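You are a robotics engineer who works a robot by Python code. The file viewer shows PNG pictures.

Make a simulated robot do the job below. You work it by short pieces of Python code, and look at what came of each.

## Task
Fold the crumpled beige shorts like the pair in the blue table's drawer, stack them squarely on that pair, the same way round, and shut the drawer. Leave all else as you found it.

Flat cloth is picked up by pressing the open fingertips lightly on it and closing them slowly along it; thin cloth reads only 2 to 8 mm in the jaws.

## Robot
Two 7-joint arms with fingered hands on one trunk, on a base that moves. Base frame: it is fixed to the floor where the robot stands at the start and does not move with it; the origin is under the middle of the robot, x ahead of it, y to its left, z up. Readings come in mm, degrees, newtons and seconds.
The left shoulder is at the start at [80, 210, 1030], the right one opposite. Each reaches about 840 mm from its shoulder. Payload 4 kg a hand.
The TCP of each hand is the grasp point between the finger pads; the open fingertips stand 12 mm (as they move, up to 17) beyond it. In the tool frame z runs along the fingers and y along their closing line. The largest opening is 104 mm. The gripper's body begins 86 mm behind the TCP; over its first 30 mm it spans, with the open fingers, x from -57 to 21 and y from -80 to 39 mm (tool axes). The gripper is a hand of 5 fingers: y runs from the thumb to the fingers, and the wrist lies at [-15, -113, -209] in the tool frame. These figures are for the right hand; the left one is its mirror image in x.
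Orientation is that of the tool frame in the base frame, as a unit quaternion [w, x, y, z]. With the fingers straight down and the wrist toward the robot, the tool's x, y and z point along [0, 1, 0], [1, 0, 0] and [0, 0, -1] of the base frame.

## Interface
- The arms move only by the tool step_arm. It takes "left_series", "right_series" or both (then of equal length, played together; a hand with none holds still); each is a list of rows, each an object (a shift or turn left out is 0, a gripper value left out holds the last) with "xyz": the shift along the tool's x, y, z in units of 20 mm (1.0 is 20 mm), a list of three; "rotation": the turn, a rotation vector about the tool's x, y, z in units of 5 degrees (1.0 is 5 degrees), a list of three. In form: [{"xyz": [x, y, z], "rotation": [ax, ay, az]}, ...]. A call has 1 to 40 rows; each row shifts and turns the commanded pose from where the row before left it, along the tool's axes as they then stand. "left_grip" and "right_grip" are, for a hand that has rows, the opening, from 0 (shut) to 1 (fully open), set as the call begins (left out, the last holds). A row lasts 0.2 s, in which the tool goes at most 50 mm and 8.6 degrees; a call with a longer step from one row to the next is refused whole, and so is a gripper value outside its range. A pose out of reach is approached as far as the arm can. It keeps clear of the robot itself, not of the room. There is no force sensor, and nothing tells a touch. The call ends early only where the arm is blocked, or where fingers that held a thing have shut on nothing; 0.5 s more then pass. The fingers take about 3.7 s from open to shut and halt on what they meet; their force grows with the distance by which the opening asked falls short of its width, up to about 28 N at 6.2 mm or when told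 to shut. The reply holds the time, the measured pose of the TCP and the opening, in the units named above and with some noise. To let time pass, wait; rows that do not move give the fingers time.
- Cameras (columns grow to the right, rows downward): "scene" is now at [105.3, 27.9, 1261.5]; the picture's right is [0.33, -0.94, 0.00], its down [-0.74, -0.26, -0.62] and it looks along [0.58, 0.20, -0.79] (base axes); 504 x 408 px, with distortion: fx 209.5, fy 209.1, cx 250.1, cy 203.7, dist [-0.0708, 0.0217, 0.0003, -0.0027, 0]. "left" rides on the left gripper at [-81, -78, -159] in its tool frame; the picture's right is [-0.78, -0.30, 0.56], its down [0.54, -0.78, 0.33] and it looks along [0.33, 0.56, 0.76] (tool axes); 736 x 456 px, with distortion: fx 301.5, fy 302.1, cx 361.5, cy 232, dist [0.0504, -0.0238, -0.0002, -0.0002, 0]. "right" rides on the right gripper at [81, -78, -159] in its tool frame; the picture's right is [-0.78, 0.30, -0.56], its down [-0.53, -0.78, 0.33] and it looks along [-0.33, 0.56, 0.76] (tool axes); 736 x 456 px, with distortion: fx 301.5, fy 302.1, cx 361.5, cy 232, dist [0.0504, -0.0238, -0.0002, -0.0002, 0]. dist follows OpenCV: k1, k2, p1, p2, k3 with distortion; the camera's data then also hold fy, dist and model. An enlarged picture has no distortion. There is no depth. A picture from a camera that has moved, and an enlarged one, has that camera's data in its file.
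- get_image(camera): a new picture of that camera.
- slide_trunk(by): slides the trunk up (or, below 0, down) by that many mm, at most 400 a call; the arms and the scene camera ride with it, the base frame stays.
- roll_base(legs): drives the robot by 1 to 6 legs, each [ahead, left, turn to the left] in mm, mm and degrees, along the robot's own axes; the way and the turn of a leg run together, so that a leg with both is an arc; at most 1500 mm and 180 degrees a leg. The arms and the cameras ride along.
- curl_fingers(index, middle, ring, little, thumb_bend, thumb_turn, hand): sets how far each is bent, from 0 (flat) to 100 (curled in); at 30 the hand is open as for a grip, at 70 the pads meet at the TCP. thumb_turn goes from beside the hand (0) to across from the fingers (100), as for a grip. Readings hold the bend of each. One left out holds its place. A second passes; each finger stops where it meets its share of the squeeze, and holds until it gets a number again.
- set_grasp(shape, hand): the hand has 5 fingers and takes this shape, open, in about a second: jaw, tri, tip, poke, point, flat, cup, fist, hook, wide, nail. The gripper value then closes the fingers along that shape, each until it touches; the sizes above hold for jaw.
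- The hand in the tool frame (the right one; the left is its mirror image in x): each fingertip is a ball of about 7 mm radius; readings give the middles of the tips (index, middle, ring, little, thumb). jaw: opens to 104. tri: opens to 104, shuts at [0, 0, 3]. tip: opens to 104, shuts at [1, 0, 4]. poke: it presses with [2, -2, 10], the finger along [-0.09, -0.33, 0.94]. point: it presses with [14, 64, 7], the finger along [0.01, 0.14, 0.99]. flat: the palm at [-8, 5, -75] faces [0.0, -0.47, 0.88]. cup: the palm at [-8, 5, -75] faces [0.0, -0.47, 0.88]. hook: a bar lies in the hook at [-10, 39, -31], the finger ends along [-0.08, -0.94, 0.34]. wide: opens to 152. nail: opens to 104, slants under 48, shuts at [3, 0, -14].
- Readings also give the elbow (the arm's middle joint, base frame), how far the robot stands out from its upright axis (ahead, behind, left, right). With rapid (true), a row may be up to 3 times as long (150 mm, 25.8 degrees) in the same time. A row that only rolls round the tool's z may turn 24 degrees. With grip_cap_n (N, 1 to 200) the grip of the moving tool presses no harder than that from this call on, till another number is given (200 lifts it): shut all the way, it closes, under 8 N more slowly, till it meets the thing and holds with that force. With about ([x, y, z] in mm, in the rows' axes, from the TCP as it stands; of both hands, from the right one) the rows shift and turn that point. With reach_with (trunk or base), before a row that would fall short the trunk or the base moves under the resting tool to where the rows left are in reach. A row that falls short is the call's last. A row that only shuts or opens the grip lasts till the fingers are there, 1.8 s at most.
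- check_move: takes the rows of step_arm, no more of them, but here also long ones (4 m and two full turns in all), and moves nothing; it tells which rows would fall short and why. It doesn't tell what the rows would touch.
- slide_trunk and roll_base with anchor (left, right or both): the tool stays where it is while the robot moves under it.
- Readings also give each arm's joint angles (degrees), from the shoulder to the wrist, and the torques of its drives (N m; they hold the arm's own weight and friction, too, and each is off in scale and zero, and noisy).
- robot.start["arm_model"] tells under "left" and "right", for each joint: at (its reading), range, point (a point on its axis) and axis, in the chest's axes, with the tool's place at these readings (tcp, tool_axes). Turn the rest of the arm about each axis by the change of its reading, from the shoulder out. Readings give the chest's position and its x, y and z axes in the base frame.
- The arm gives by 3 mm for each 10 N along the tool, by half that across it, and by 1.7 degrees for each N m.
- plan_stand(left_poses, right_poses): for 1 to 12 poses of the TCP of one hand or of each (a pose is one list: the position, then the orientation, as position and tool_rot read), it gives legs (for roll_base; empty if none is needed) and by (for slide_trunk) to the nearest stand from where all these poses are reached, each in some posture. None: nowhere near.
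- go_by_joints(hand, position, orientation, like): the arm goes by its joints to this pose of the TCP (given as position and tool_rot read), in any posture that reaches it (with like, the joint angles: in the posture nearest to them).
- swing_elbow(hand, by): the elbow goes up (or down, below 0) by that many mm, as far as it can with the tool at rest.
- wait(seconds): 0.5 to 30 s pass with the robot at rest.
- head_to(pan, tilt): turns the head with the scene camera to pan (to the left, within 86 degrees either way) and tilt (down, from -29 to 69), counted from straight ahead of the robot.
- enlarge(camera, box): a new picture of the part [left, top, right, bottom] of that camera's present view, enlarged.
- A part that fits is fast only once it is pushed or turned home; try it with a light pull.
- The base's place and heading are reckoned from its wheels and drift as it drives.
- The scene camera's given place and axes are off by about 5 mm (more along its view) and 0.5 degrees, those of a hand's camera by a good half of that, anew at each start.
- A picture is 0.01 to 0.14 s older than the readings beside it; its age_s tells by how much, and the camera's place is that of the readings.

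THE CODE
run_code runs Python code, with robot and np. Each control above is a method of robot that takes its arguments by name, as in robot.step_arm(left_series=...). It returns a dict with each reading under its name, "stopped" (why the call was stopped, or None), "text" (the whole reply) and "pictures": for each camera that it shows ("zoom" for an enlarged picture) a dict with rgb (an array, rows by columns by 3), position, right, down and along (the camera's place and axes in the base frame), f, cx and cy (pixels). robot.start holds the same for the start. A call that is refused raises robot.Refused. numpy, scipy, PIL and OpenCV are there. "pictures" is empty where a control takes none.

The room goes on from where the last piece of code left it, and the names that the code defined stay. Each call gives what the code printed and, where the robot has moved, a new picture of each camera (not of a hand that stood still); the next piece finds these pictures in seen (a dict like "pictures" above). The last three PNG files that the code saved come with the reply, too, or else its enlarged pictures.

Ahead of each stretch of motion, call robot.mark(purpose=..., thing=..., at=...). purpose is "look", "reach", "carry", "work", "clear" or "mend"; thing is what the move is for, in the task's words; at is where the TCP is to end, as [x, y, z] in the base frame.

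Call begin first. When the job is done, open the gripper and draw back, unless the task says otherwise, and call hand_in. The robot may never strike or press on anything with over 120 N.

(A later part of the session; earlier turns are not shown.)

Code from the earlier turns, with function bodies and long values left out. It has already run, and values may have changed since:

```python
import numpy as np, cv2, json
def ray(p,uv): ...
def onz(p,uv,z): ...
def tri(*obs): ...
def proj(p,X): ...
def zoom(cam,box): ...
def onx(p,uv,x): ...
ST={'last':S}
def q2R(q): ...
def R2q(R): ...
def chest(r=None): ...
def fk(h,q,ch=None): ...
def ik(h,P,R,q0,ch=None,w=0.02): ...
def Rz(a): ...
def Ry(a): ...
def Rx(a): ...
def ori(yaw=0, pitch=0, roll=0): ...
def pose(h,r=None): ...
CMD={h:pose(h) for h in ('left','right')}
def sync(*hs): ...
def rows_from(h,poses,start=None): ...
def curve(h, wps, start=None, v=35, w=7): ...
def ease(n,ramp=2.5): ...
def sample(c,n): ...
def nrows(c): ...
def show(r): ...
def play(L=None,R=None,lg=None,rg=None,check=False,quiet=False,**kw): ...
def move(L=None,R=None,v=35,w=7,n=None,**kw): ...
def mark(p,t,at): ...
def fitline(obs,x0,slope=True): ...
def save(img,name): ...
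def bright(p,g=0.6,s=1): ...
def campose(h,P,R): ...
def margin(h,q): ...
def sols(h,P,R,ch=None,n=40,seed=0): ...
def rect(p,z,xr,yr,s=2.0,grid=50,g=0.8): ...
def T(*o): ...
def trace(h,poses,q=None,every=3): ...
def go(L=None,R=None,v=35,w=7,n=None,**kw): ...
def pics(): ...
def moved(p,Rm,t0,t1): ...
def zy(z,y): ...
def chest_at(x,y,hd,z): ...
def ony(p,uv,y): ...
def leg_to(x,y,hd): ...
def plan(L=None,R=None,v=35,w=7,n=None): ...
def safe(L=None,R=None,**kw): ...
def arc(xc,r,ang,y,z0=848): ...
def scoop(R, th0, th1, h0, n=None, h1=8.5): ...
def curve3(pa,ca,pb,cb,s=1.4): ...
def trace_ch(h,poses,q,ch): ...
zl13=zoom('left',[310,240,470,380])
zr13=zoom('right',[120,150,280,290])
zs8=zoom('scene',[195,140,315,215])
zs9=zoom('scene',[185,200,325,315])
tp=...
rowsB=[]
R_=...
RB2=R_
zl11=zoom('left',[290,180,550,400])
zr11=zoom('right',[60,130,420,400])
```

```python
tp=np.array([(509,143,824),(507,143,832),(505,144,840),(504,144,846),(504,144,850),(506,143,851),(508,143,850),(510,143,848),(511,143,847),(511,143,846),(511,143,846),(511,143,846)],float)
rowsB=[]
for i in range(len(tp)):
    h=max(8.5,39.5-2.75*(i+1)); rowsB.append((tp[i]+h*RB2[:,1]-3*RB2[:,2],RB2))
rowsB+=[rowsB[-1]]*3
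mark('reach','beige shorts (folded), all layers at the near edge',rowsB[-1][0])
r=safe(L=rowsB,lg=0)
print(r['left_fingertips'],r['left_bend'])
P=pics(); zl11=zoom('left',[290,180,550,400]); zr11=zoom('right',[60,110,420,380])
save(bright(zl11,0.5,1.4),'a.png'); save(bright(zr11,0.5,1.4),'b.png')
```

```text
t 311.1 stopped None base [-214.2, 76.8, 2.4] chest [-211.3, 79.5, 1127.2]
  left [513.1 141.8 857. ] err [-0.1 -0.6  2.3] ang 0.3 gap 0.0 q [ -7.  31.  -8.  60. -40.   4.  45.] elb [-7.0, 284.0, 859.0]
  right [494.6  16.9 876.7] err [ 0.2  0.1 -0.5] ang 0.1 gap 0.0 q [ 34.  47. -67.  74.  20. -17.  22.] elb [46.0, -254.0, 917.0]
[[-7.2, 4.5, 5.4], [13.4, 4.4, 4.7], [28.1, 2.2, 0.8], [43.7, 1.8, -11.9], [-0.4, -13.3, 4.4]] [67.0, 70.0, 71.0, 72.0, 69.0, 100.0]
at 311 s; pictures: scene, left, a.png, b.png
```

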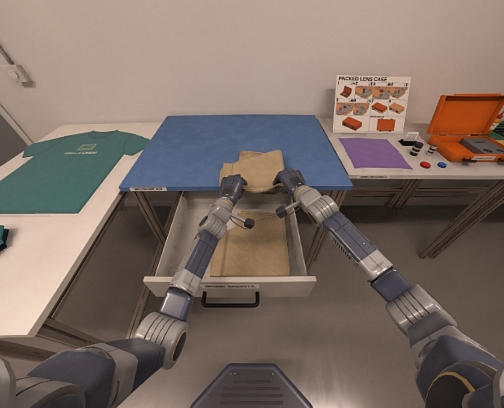

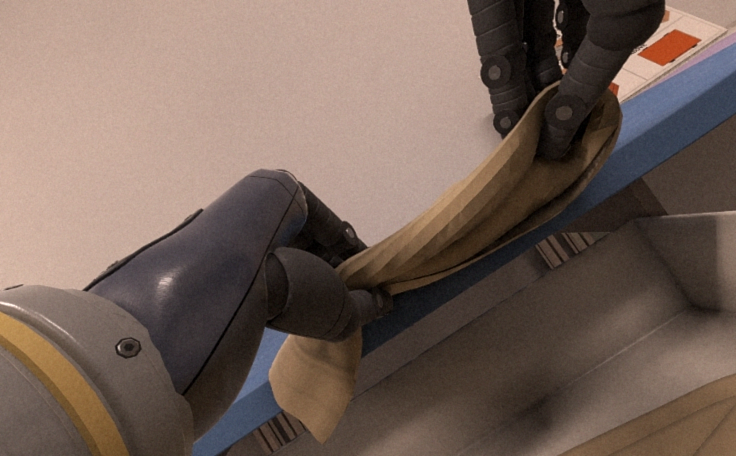

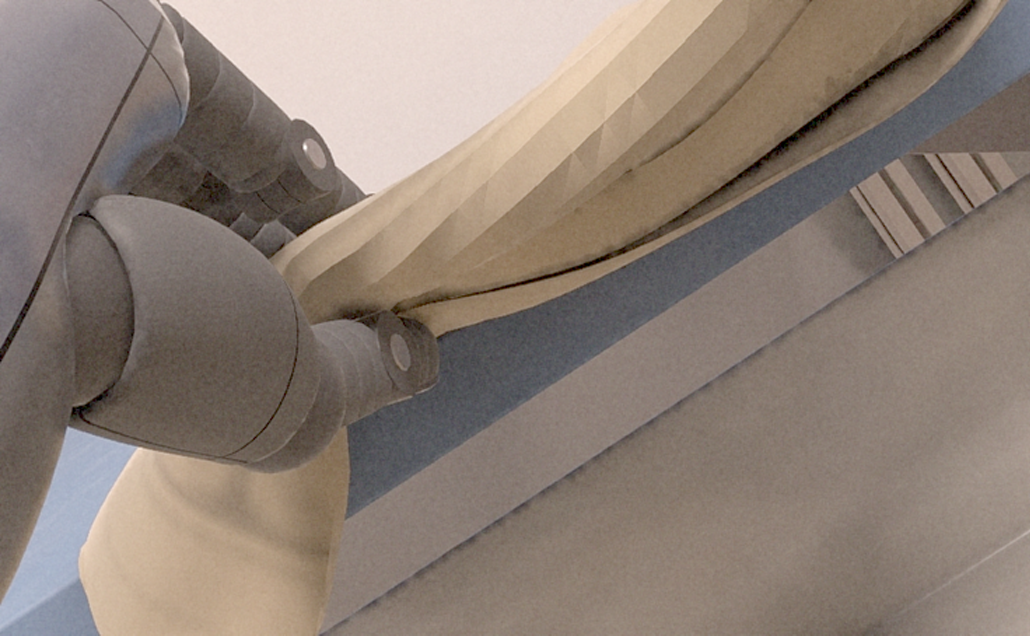

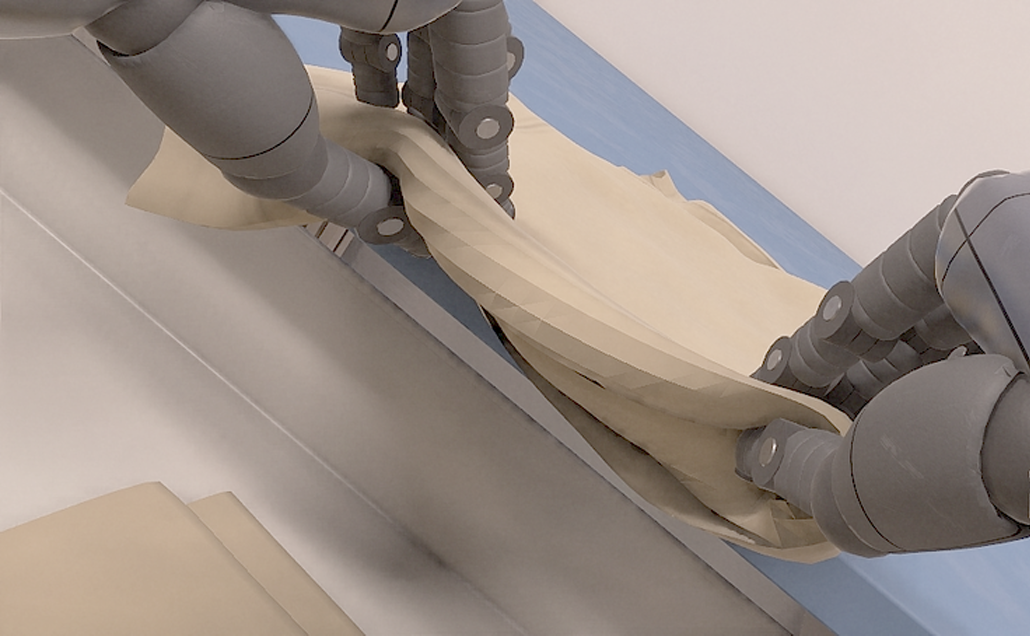

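```python
zl14=zoom('left',[520,300,736,456]); zr14=zoom('right',[0,280,260,456])
save(bright(zl14,0.5,1.2),'a.png'); save(bright(zr14,0.6,1.2),'b.png')
for u in [(160,482),(228,491)]: print(u,[onz(zr11,(u[0]/1.4,u[1]/1.4),z) for z in (700,705,709)])
Lp=[((486,142,866),ori(-15.5,52,0)),((432,142,858),ori(-16,42,-2)),((385,142,830),ori(-17,33,-4)),((345,142,798),ori(-18,25,-5))]
Rp=[((468,17,879),ori(25,39,0)),((414,17,869),ori(25,31,1)),((367,17,840),ori(25.5,23,2)),((327,17,807),ori(26,15,3))]
Lf=[((305,142,764),ori(-18.5,19,-6)),((274,142,738),ori(-19,14,-7))]
Rf=[((288,17,771),ori(26,9,4)),((257,17,744),ori(26,4,5))]
a,b=plan(Lp+Lf,Rp+Rf,v=17); print(len(a))
play(a,b,check=True)
trace('left',a,every=4); trace('right',b,every=4)
```

```text
(160, 482) [array([514. , 172.6, 700. ]), array([509.8, 169.5, 705. ]), array([506.5, 167. , 709. ])]
(228, 491) [array([529.3, 158.9, 700. ]), array([524.8, 156.1, 705. ]), array([521.2, 153.8, 709. ])]
20
every row is in reach
left fingertips at the last pose, as now bent (base frame): [[277.0, 134.0, 735.0], [284.0, 153.0, 733.0], [286.0, 168.0, 734.0], [289.0, 184.0, 745.0], [263.0, 145.0, 731.0]]
right fingertips at the last pose, as now bent (base frame): [[260.0, 27.0, 740.0], [266.0, 9.0, 738.0], [270.0, -7.0, 741.0], [278.0, -21.0, 752.0], [250.0, 16.0, 741.0]]
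   [510.4 142.4 856.5] [ -6.  31. -11.  60. -40.   3.  46.] e 0.0 elb [ -6. 287. 859.] wr [286. 219. 881.]
   [454.3 142.  862.8] [ 23.  31. -54.  79. -12. -19.  38.] e 0.0 elb [-17. 368. 865.] wr [239. 223. 925.]
   [395.9 142.  837.8] [ 36.  31. -68.  91.   4. -32.  28.] e 0.0 elb [-38. 396. 866.] wr [200. 230. 942.]
   [345.2 142.  798.2] [ 44.  28. -76.  96.  12. -41.  22.] e 0.0 elb [-62. 402. 860.] wr [174. 232. 938.]
   [296.1 142.  756.5] [ 54.  22. -84.  99.  14. -46.  17.] e 0.0 elb [-98. 393. 848.] wr [147. 232. 919.]
   [274. 142. 738.] [ 60.  19. -90.  99.  15. -48.  15.] e 0.0 elb [-112.  389.  845.] wr [136. 232. 910.]
   [491.7  16.8 877.6] [ 34.  47. -67.  74.  20. -18.  22.] e 0.0 elb [  47. -256.  915.] wr [294. -90. 958.]
   [436.4  17.  874.9] [ 41.  45. -72.  88.  23. -32.  22.] e 0.0 elb [  26. -273.  910.] wr [252. -88. 983.]
   [377.9  17.  848. ] [ 46.  43. -77.  97.  25. -44.  21.] e 0.0 elb [   5. -282.  903.] wr [214. -84. 989.]
   [327.2  17.  807.2] [ 50.  40. -82. 100.  27. -53.  21.] e 0.0 elb [ -11. -284.  896.] wr [191. -78. 979.]
   [279.2  17.  763.2] [ 56.  36. -89. 103.  26. -57.  21.] e 0.0 elb [ -37. -281.  882.] wr [167. -72. 954.]
   [257.  17. 744.] [ 58.  34. -93. 103.  25. -59.  21.] e 0.0 elb [ -48. -279.  878.] wr [157. -69. 943.]
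at 311 s; pictures: scene, a.png, b.png
```

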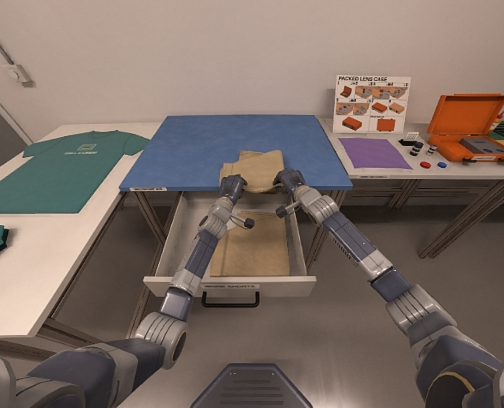

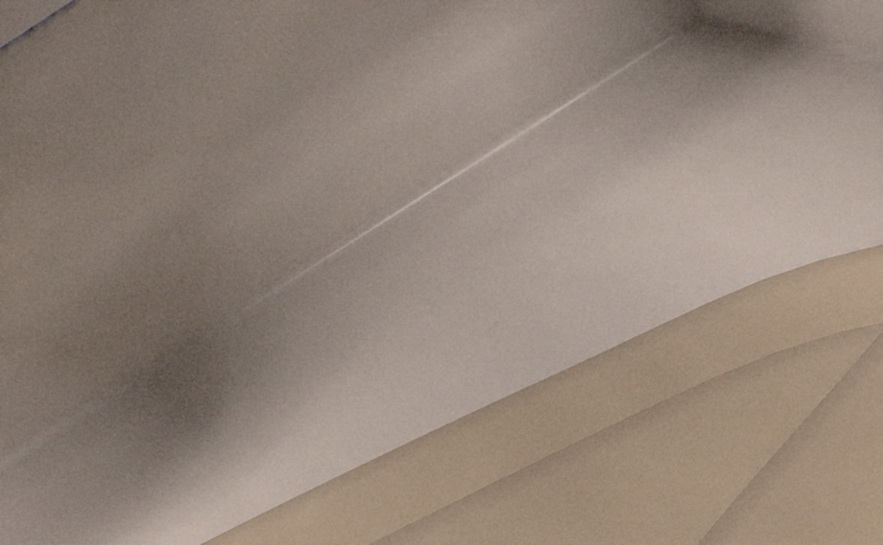

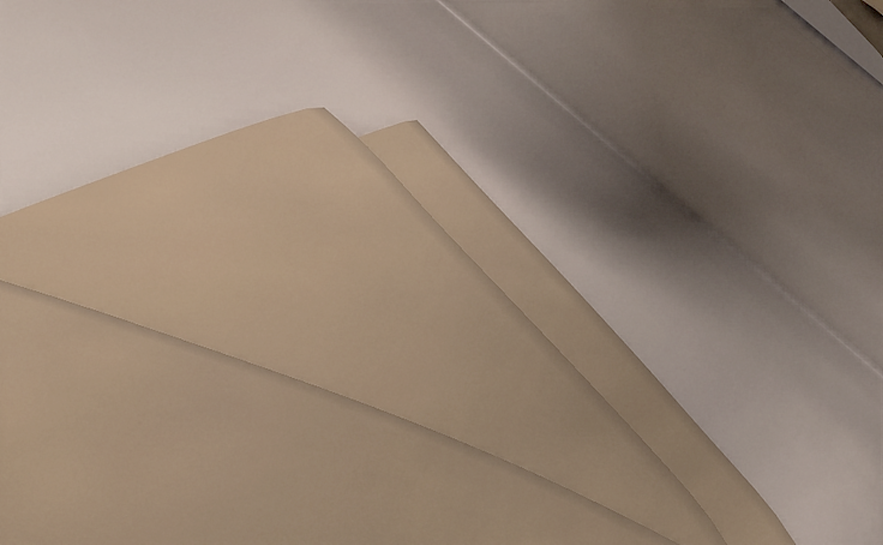

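```python
mark('carry','beige shorts (folded)',(336,80,802))
r=go(L=Lp,R=Rp,v=17)
P=pics(); zs8=zoom('scene',[185,170,325,300])
save(bright(zs8,0.7,2),'s.png'); save(bright(P['left'],0.6,1.4),'a.png'); save(bright(P['right'],0.6,1.4),'b.png')
```

```text
t 314.4 stopped None base [-214.2, 76.8, 2.4] chest [-211.1, 79.9, 1126.9]
  left [345.1 141.9 796.6] err [ 0.1 -0.1 -1.4] ang 0.4 gap 0.0 q [ 46.  36. -86.  96.   9. -40.  36.] elb [-39.0, 439.0, 885.0]
  right [326.7  17.6 807. ] err [-0.3  0.6  0. ] ang 0.3 gap 0.0 q [ 51.  40. -82. 101.  28. -52.  20.] elb [-14.0, -284.0, 896.0]
at 314 s; pictures: scene, right, left, s.png, a.png, b.png
```

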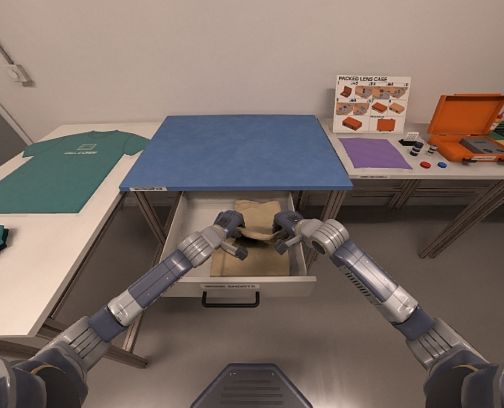

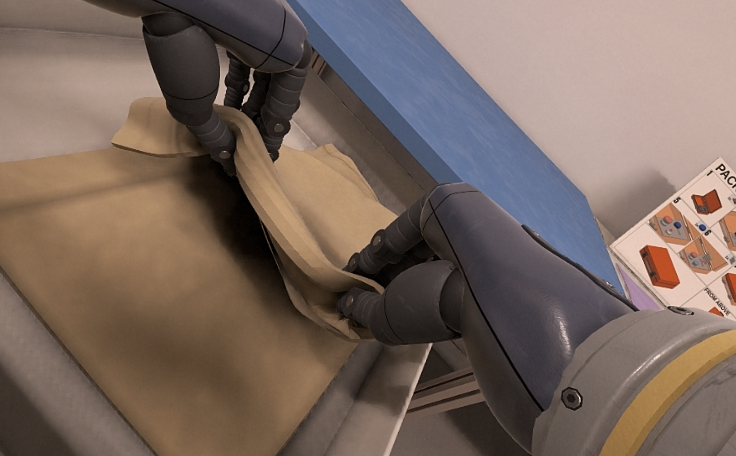

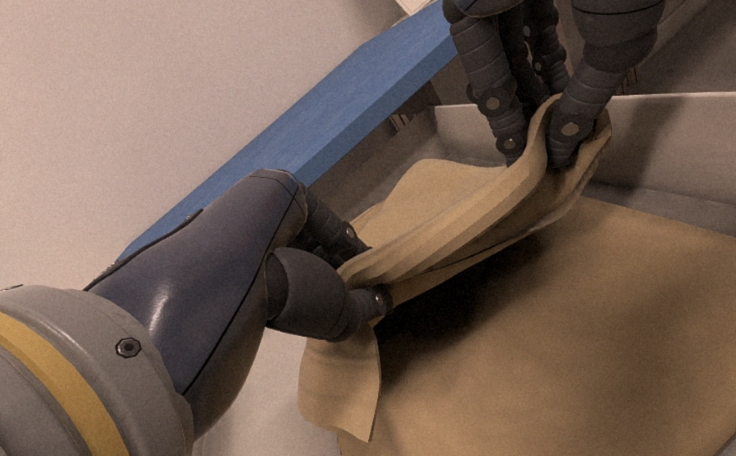

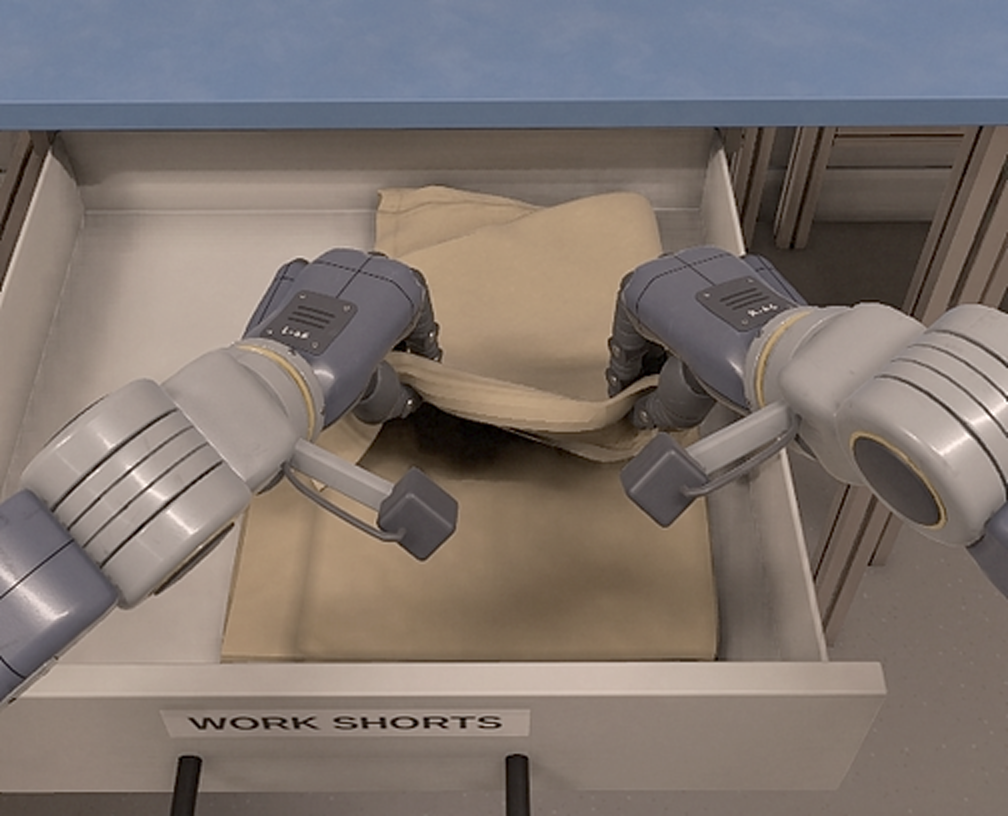

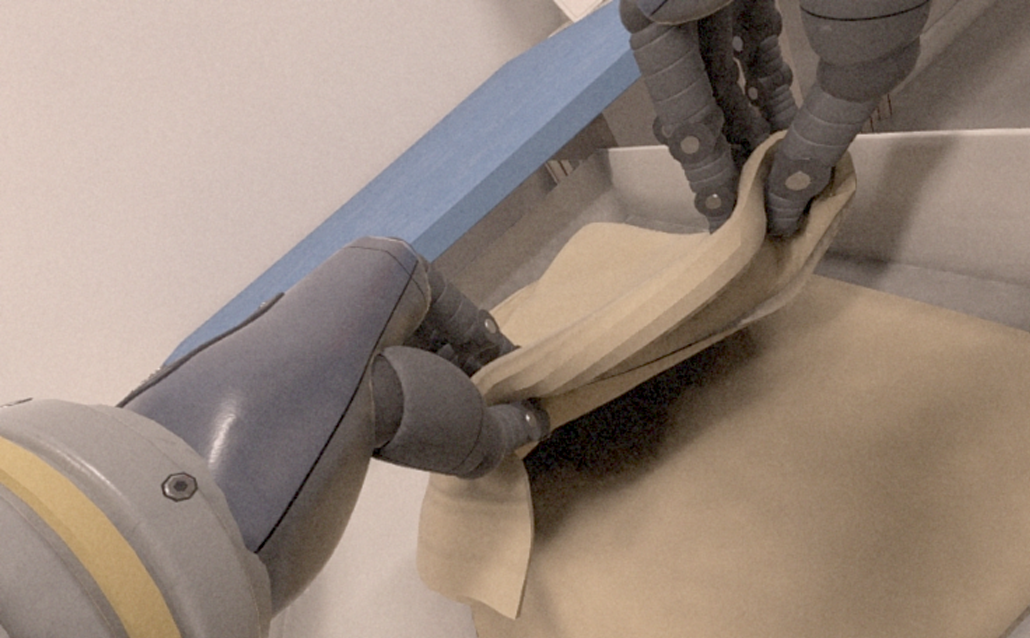

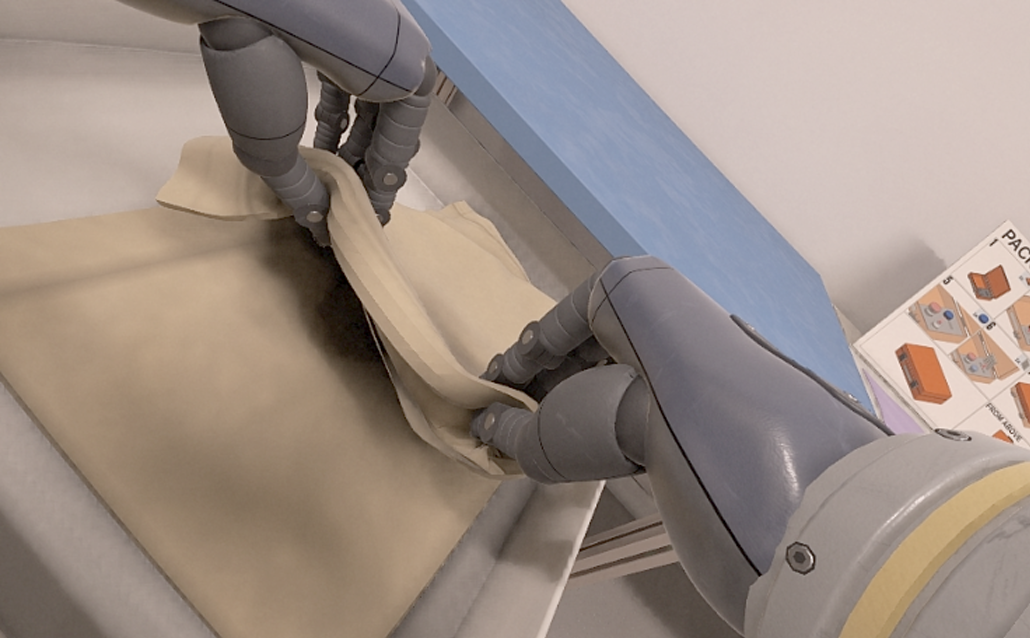

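```python
print('waist near corner',T((P['left'],(517,617),1.4),(P['right'],(157,203),1.4),(zs8,(322,490),2)))
print('hem far',T((P['right'],(462,201),1.4),(zs8,(379,191),2)))
print('pair near edge (right cam)',[onz(P['right'],(u[0]/1.4,u[1]/1.4),709) for u in [(0,378),(110,505),(218,635),(395,635),(450,548),(500,482),(0,228),(150,208)]])
print('pair (left cam)',[onz(P['left'],(u[0]/1.4,u[1]/1.4),709) for u in [(820,276),(920,300),(1025,328),(472,610),(478,635)]])
save(np.hstack([rect(zs8,720,(170,620),(-90,290),1.6),rect(zs9,709,(170,620),(-90,290),1.6)]),'c.png')
```

```text
waist near corner (array([281.3, 181.3, 772.3]), [2.6, 1.1, 2.8])
hem far (array([548.7, 177.4, 730.3]), [1.8, 1.8])
pair near edge (right cam) [array([219. , 158.7, 709. ]), array([222.3,  90.3, 709. ]), array([224.1,  23.2, 709. ]), array([271.8, -33.1, 709. ]), array([319.6, -29. , 709. ]), array([375.8, -29. , 709. ]), array([249.4, 233.2, 709. ]), array([311.4, 233.5, 709. ])]
pair (left cam) [array([361.9, -35.4, 709. ]), array([314.1, -37. , 709. ]), array([277.2, -37.5, 709. ]), array([344.7, 234.8, 709. ]), array([331.6, 235. , 709. ])]
at 314 s; pictures: c.png
```

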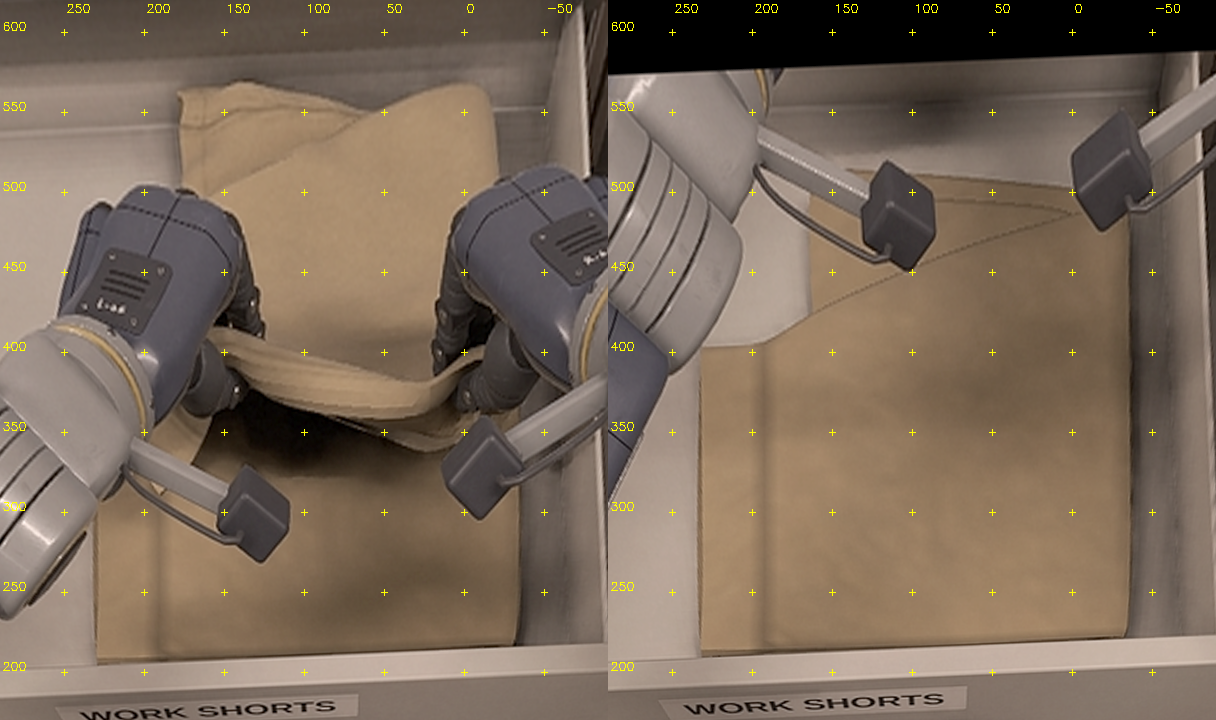

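```python
Lf=[((303,138,783),ori(-18.5,20,-5)),((286,138,763),ori(-19,17,-5)),((279,138,739),ori(-19,15,-5))]
Rf=[((283,13,790),ori(26,10,3)),((266,13,769),ori(26,7,4)),((259,13,745),ori(26,5,4))]
mark('carry','beige shorts (folded)',(269,76,742))
r=go(L=Lf,R=Rf,v=15)
P=pics(); zs8=zoom('scene',[185,180,325,300])
save(np.hstack([rect(zs8,720,(170,570),(-90,290),1.6),rect(zs9,709,(170,570),(-90,290),1.6)]),'s.png'); save(bright(P['left'],0.6,1.4),'a.png'); save(bright(P['right'],0.6,1.4),'b.png')
```

```text
t 316.8 stopped None base [-214.2, 76.8, 2.4] chest [-212.5, 79.8, 1127.8]
  left [279.8 137.2 742.2] err [ 0.8 -0.8  3.2] ang 0.8 gap 0.0 q [ 56.  31. -98. 100.   8. -45.  34.] elb [-76.0, 435.0, 872.0]
  right [258.7  14.3 747.2] err [-0.3  1.3  2.2] ang 0.4 gap 0.0 q [ 60.  33. -94. 104.  24. -58.  20.] elb [-56.0, -278.0, 877.0]
at 318 s; pictures: scene, right, left, s.png, a.png, b.png
```

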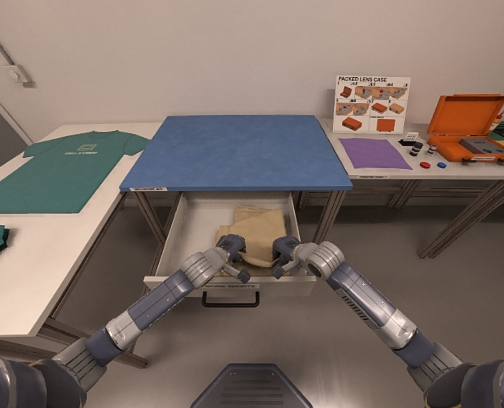

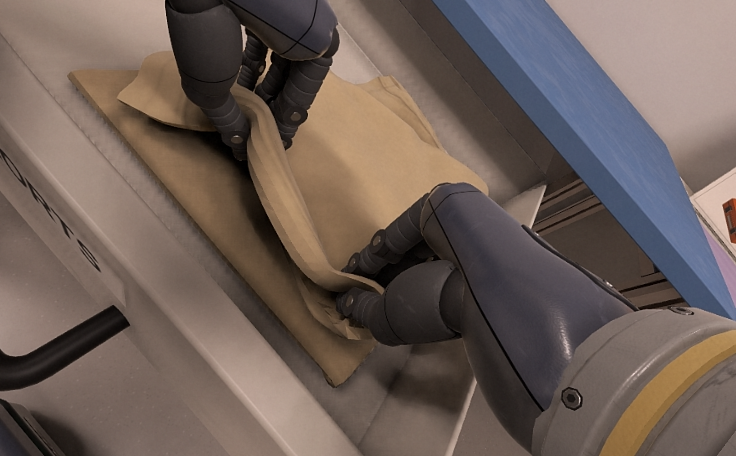

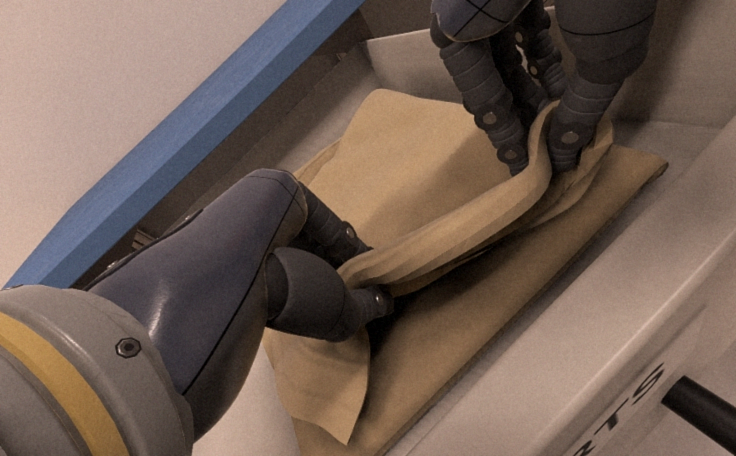

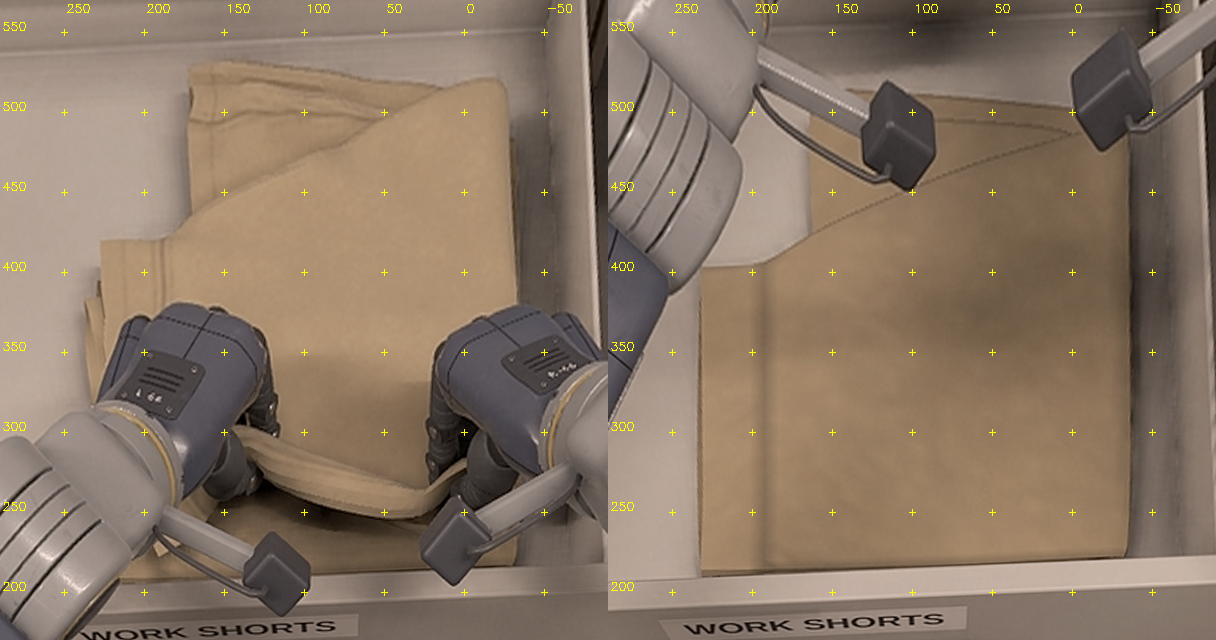

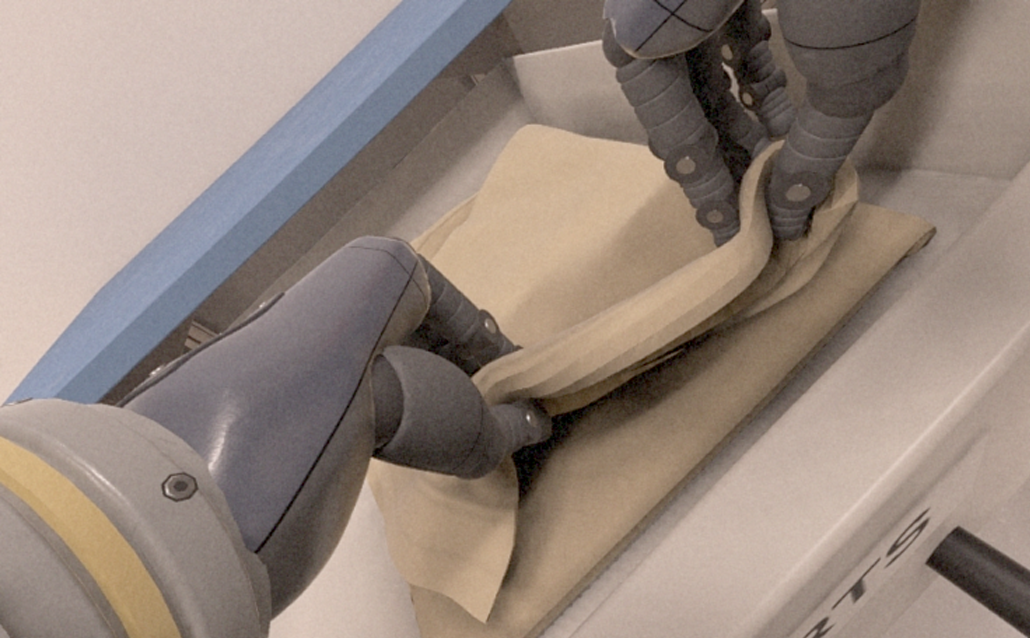

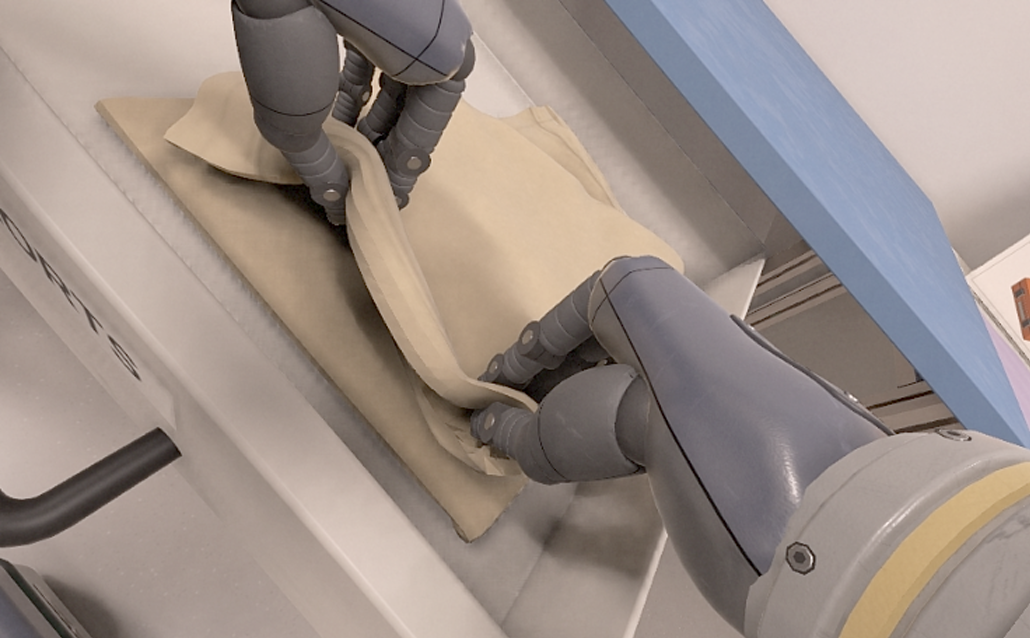

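```python
zr15=zoom('right',[300,40,520,220]); zl15=zoom('left',[480,90,700,260]); zr16=zoom('right',[260,270,440,410]); zs10=zoom('scene',[205,195,305,285])
print('pair near right',T((P['left'],(933,228),1.4),(P['right'],(467,541),1.4)))
print('waist near corner',T((P['left'],(486,622),1.4),(P['right'],(165,135),1.4)))
for z in (709,715,720): print(z,'pair near left',onz(P['right'],(97/1.4,103/1.4),z))
save(bright(zr15,0.6,1.3),'a.png'); save(bright(zl15,0.6,1.3),'b.png'); save(bright(zs10,0.7,2),'c.png')
```

```text
pair near right (array([221.2, -23. , 718.3]), [0.7, 0.7])
waist near corner (array([222.1, 191.9, 730.1]), [0.2, 0.2])
709 pair near left [216.1 232.6 709. ]
715 pair near left [214.  226.5 715. ]
720 pair near left [212.1 221.4 720. ]
at 318 s; pictures: a.png, b.png, c.png
```

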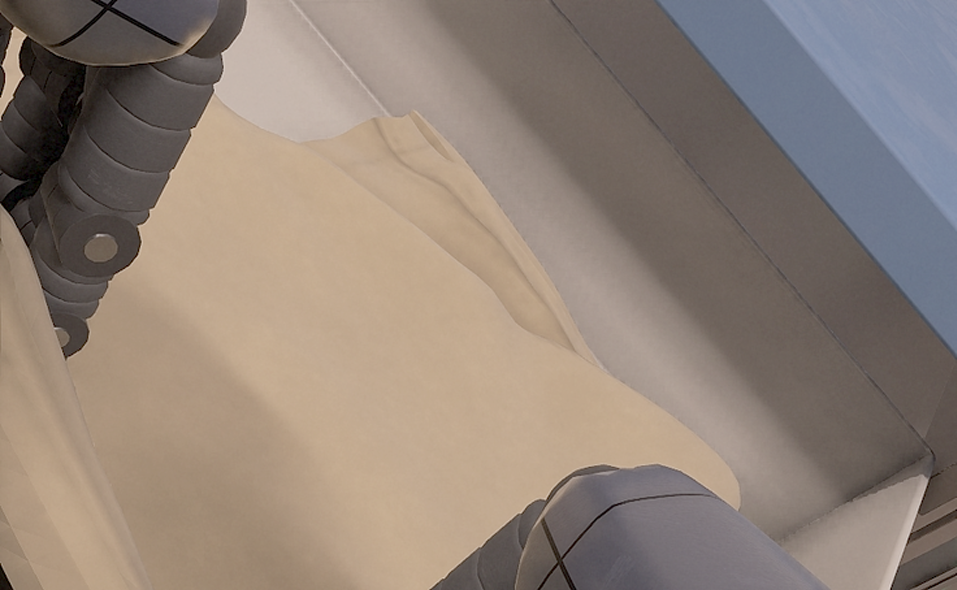

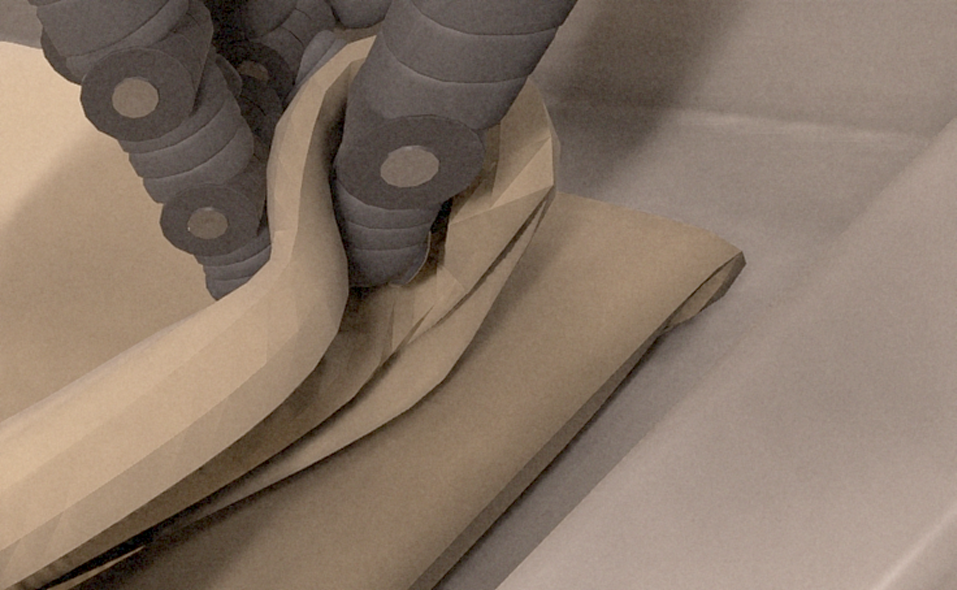

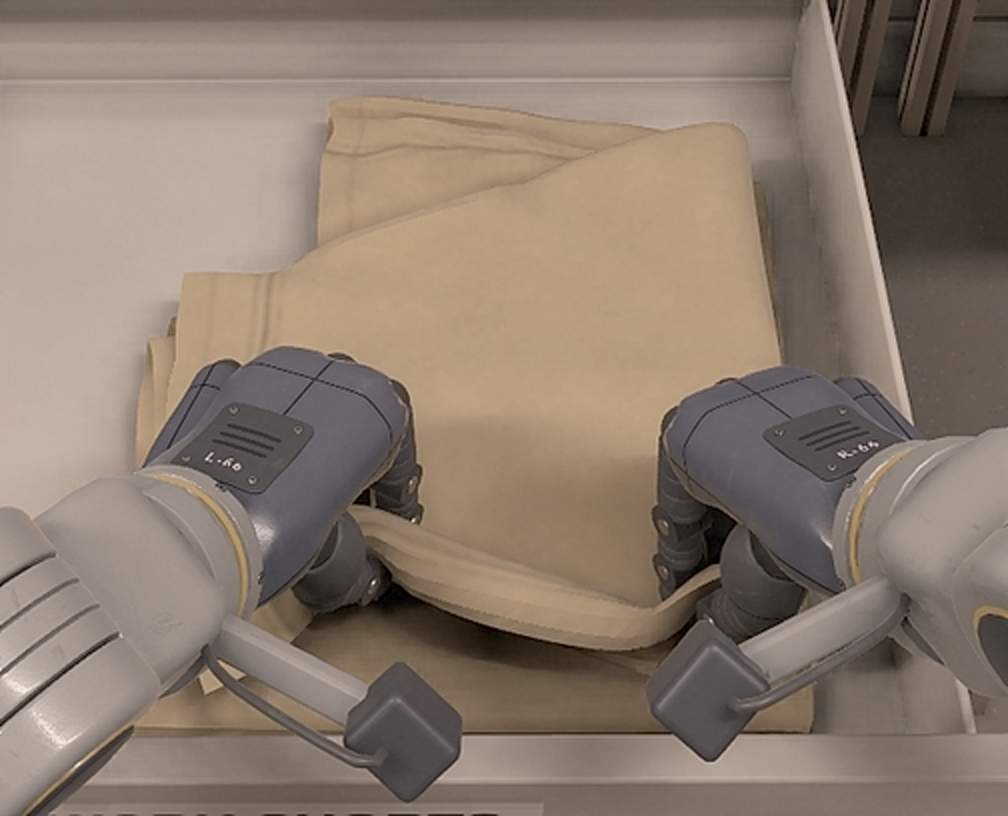

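```python
for u in [(0,95),(200,322),(475,635)]: print('panel top',onz(P['right'],(u[0]/1.4,u[1]/1.4),802))
def rel(F0,F1,o0,o1,hmax,n):
    out=[]
    for i in range(1,n+1):
        t=i/n; h=min(hmax,8.5+2.75*i); o=np.array(o0)+(np.array(o1)-np.array(o0))*min(1,t*1.15); R_=ori(*o)
        F=np.array(F0)+(np.array(F1)-np.array(F0))*min(1,t*1.6)
        out.append((F-h*R_[:,1]-3*R_[:,2],R_))
    return out
def fing(h): p_,R_=CMD[h]; return p_+8.5*R_[:,1]+3*R_[:,2]
FL,FR=fing('left'),fing('right'); print(FL,FR)
a=rel(FL,FL+[-3,-7,9],(-19,15,-5),(-17,1,-4),37,11); b=rel(FR,FR+[-3,2,7],(26,5,4),(24,-9,3),30,11)
for k,dz in enumerate((6,18,36,56,72,80)):
    a.append((a[10][0]+[0,dz*0.15,dz],a[10][1])); b.append((b[10][0]+[dz*0.1,-dz*0.15,dz],b[10][1]))
for x in (a,b):
    for p_,R_ in x[::2]: print(p_,'mcp',p_-58*R_[:,1]-45*R_[:,2],'body',p_-80*R_[:,1]-86*R_[:,2])
play(a,b,check=True)
```

```text
panel top [166.9 142.7 802. ]
panel top [170.5  78.8 802. ]
panel top [175.3 -11.2 802. ]
[287.4 134.8 738.3] [266.8  17.  742.8]
[276.  137.8 739.9] mcp [214.  163.  769.9] body [185.8 176.3 804.5]
[270.  137.4 742.1] mcp [209.3 161.4 775.5] body [182.6 173.8 811.6]
[263.9 136.9 744.8] mcp [204.6 159.8 781.6] body [179.7 171.2 819.1]
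[257.9 136.4 748. ] mcp [200.2 158.2 787.9] body [177.  168.7 826.8]
[252.6 137.8 749.2] mcp [196.8 158.4 792.3] body [175.4 168.  832.4]
[249.  138.9 749.7] mcp [193.8 159.  793.5] body [172.9 168.4 834. ]
[249.  141.6 767.7] mcp [193.8 161.7 811.5] body [172.9 171.1 852. ]
[249.  147.3 805.7] mcp [193.8 167.4 849.5] body [172.9 176.8 890. ]
[249.  150.9 829.7] mcp [193.8 171.  873.5] body [172.9 180.4 914. ]
[256.1  12.2 746.1] mcp [202.8 -17.  787.3] body [182.  -30.1 826.8]
[250.4  10.5 748.6] mcp [198.8 -17.1 792.9] body [179.6 -29.1 833.6]
[244.6   9.  751.7] mcp [194.9 -17.2 799. ] body [177.5 -28.  840.7]
[238.9   7.5 755.3] mcp [191.2 -17.1 805.3] body [175.6 -26.8 848.1]
[237.1   6.9 757. ] mcp [191.5 -16.1 809.7] body [177.8 -24.6 853.4]
[237.2   7.  757.4] mcp [192.2 -15.6 810.9] body [179.1 -23.8 854.8]
[239.    4.3 775.4] mcp [194.  -18.3 828.9] body [180.9 -26.5 872.8]
[242.8  -1.4 813.4] mcp [197.8 -24.  866.9] body [184.7 -32.2 910.8]
[245.2  -5.  837.4] mcp [200.2 -27.6 890.9] body [187.1 -35.8 934.8]
every row is in reach
left fingertips at the last pose, as now bent (base frame): [[252.0, 143.0, 825.0], [256.0, 163.0, 825.0], [259.0, 178.0, 827.0], [264.0, 193.0, 838.0], [237.0, 154.0, 825.0]]
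right fingertips at the last pose, as now bent (base frame): [[247.0, 4.0, 832.0], [252.0, -14.0, 831.0], [257.0, -30.0, 835.0], [267.0, -43.0, 847.0], [237.0, -6.0, 836.0]]
at 318 s; pictures: scene
```

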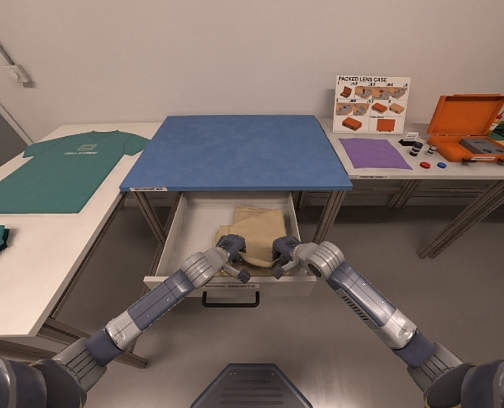

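```python
mark('clear','beige shorts (folded)',(243,73,753))
r=safe(a[:11],b[:11],lg=60/104,rg=46/104)
P=pics(); zs10=zoom('scene',[205,195,305,285])
save(bright(zs10,0.7,2),'s.png'); save(bright(P['left'],0.6,1.4),'a.png'); save(bright(P['right'],0.6,1.4),'b.png')
```

```text
t 320.3 stopped None base [-214.2, 76.8, 2.4] chest [-211.7, 79.9, 1127.6]
  left [249.  139.4 750.1] err [-0.   0.5  0.4] ang 0.1 gap 60.7 q [ 44.  36. -88. 102.  18. -67.  36.] elb [-35.0, 433.0, 885.0]
  right [237.3   6.8 758.1] err [ 0.1 -0.2  0.7] ang 0.3 gap 44.4 q [ 47.  40. -84. 103.  31. -77.  26.] elb [-5.0, -276.0, 896.0]
at 320 s; pictures: scene, right, left, s.png, a.png, b.png
```

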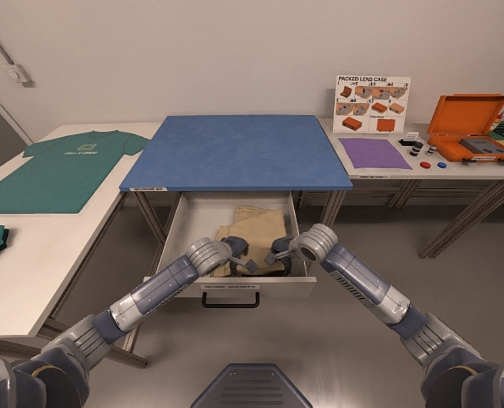

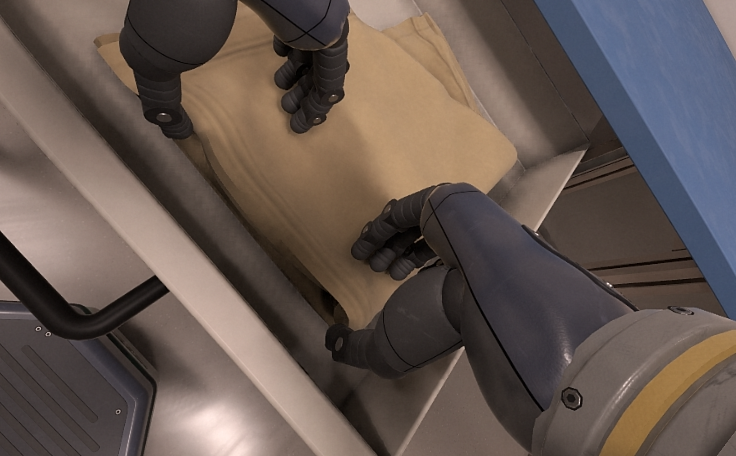

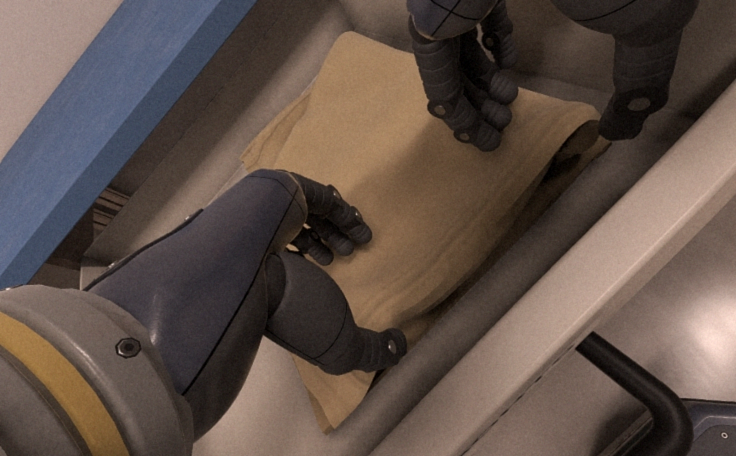

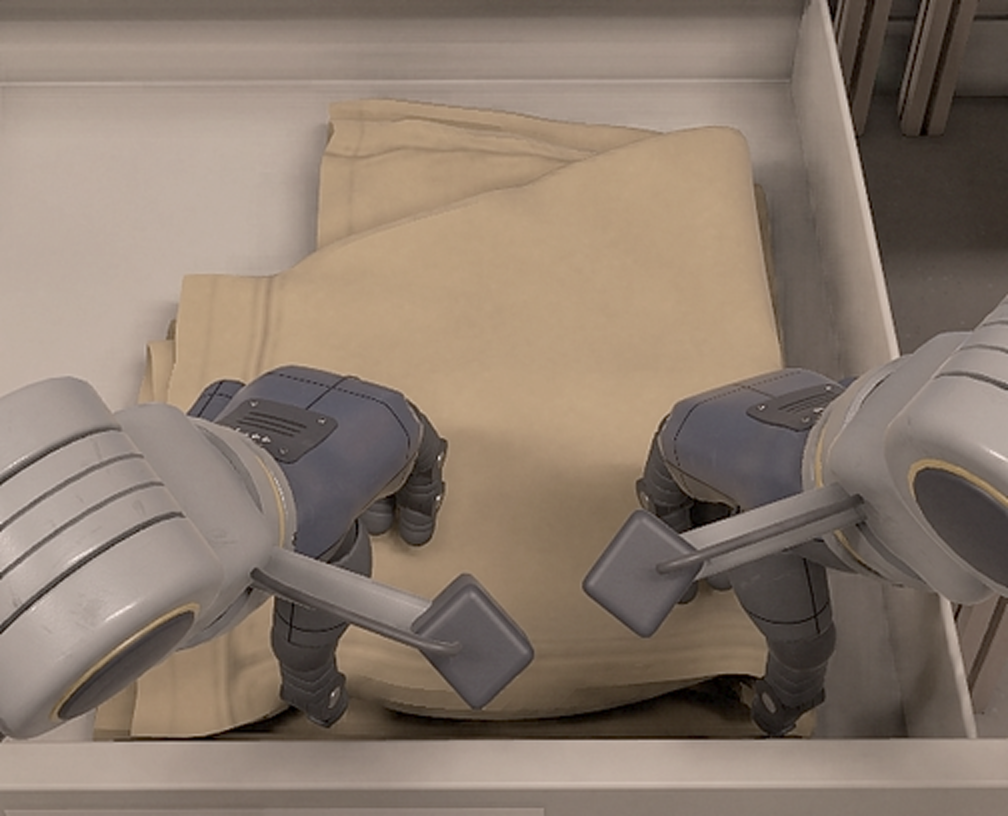

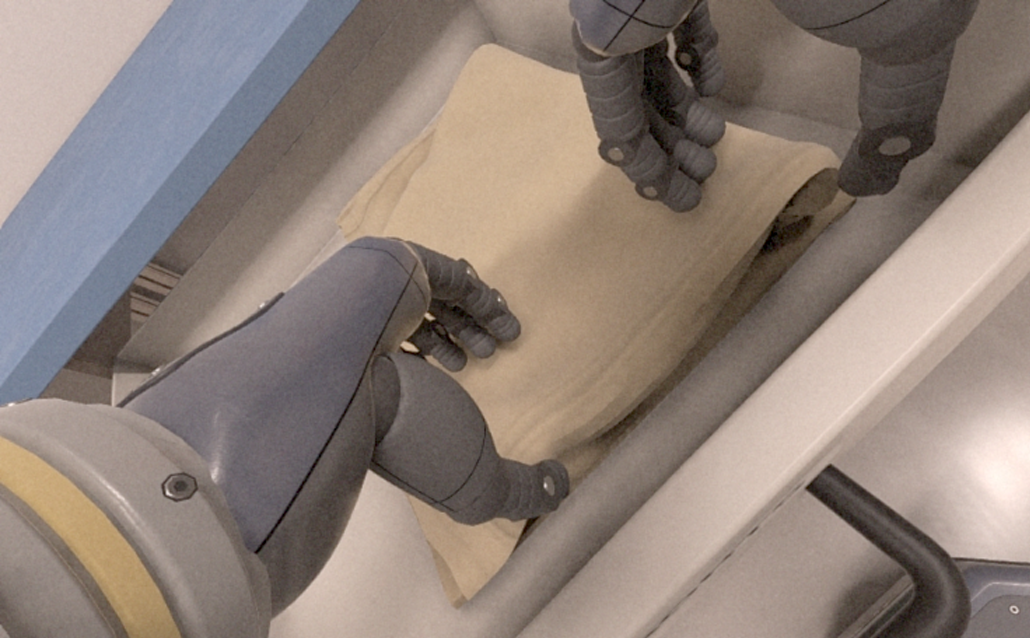

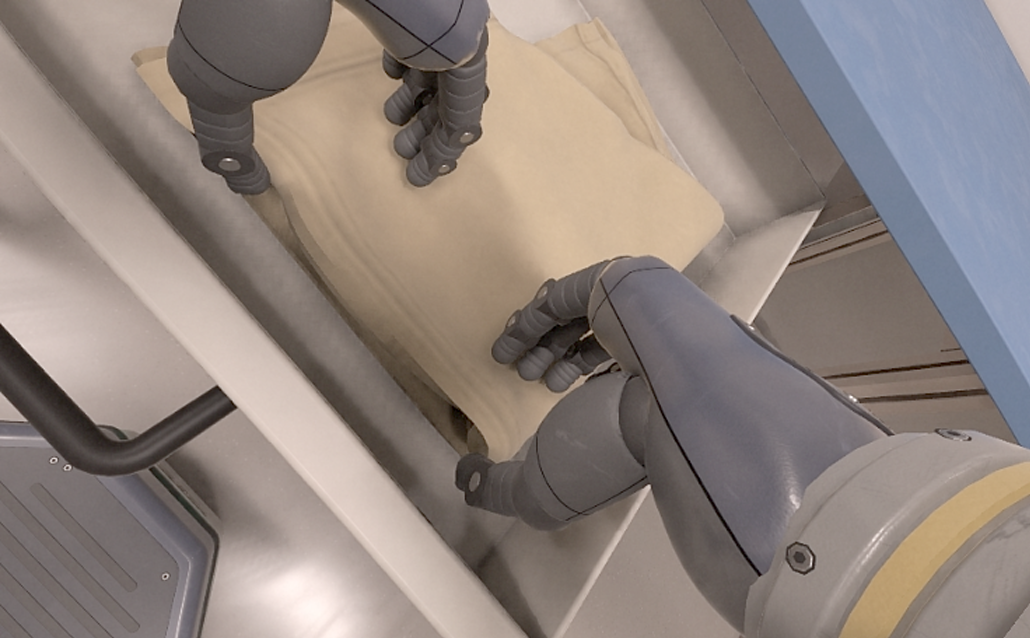

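```python
mark('clear','beige shorts (folded)',(240,90,860))
r=go(L=[((249,143,790),ori(-17,1,-4)),((246,185,845),ori(-17,8,-4)),((238,235,865),ori(-17,16,-2))],R=[((240,3,800),ori(24,-7,3)),((240,-35,855),ori(22,2,3)),((232,-85,875),ori(20,14,2))],v=30)
P=pics(); zs10=zoom('scene',[200,195,305,290])
save(np.hstack([rect(zs10,735,(170,570),(-90,290),1.6),rect(zs9,716,(170,570),(-90,290),1.6)]),'s.png'); save(bright(P['left'],0.6,1.4),'a.png'); save(bright(P['right'],0.6,1.4),'b.png')
```

```text
t 322.7 stopped None base [-214.2, 76.8, 2.4] chest [-212.4, 80.0, 1126.9]
  left [238.  235.8 865.4] err [0.  0.8 0.4] ang 0.2 gap 60.7 q [ 73.  40. -92. 124.  27. -65.  23.] elb [-114.0, 485.0, 897.0]
  right [232.4 -85.  875.1] err [ 0.4 -0.   0.1] ang 0.1 gap 44.6 q [ 83.  37. -88. 128.  36. -70.  12.] elb [-118.0, -309.0, 888.1]
at 323 s; pictures: scene, right, left, s.png, a.png, b.png
```

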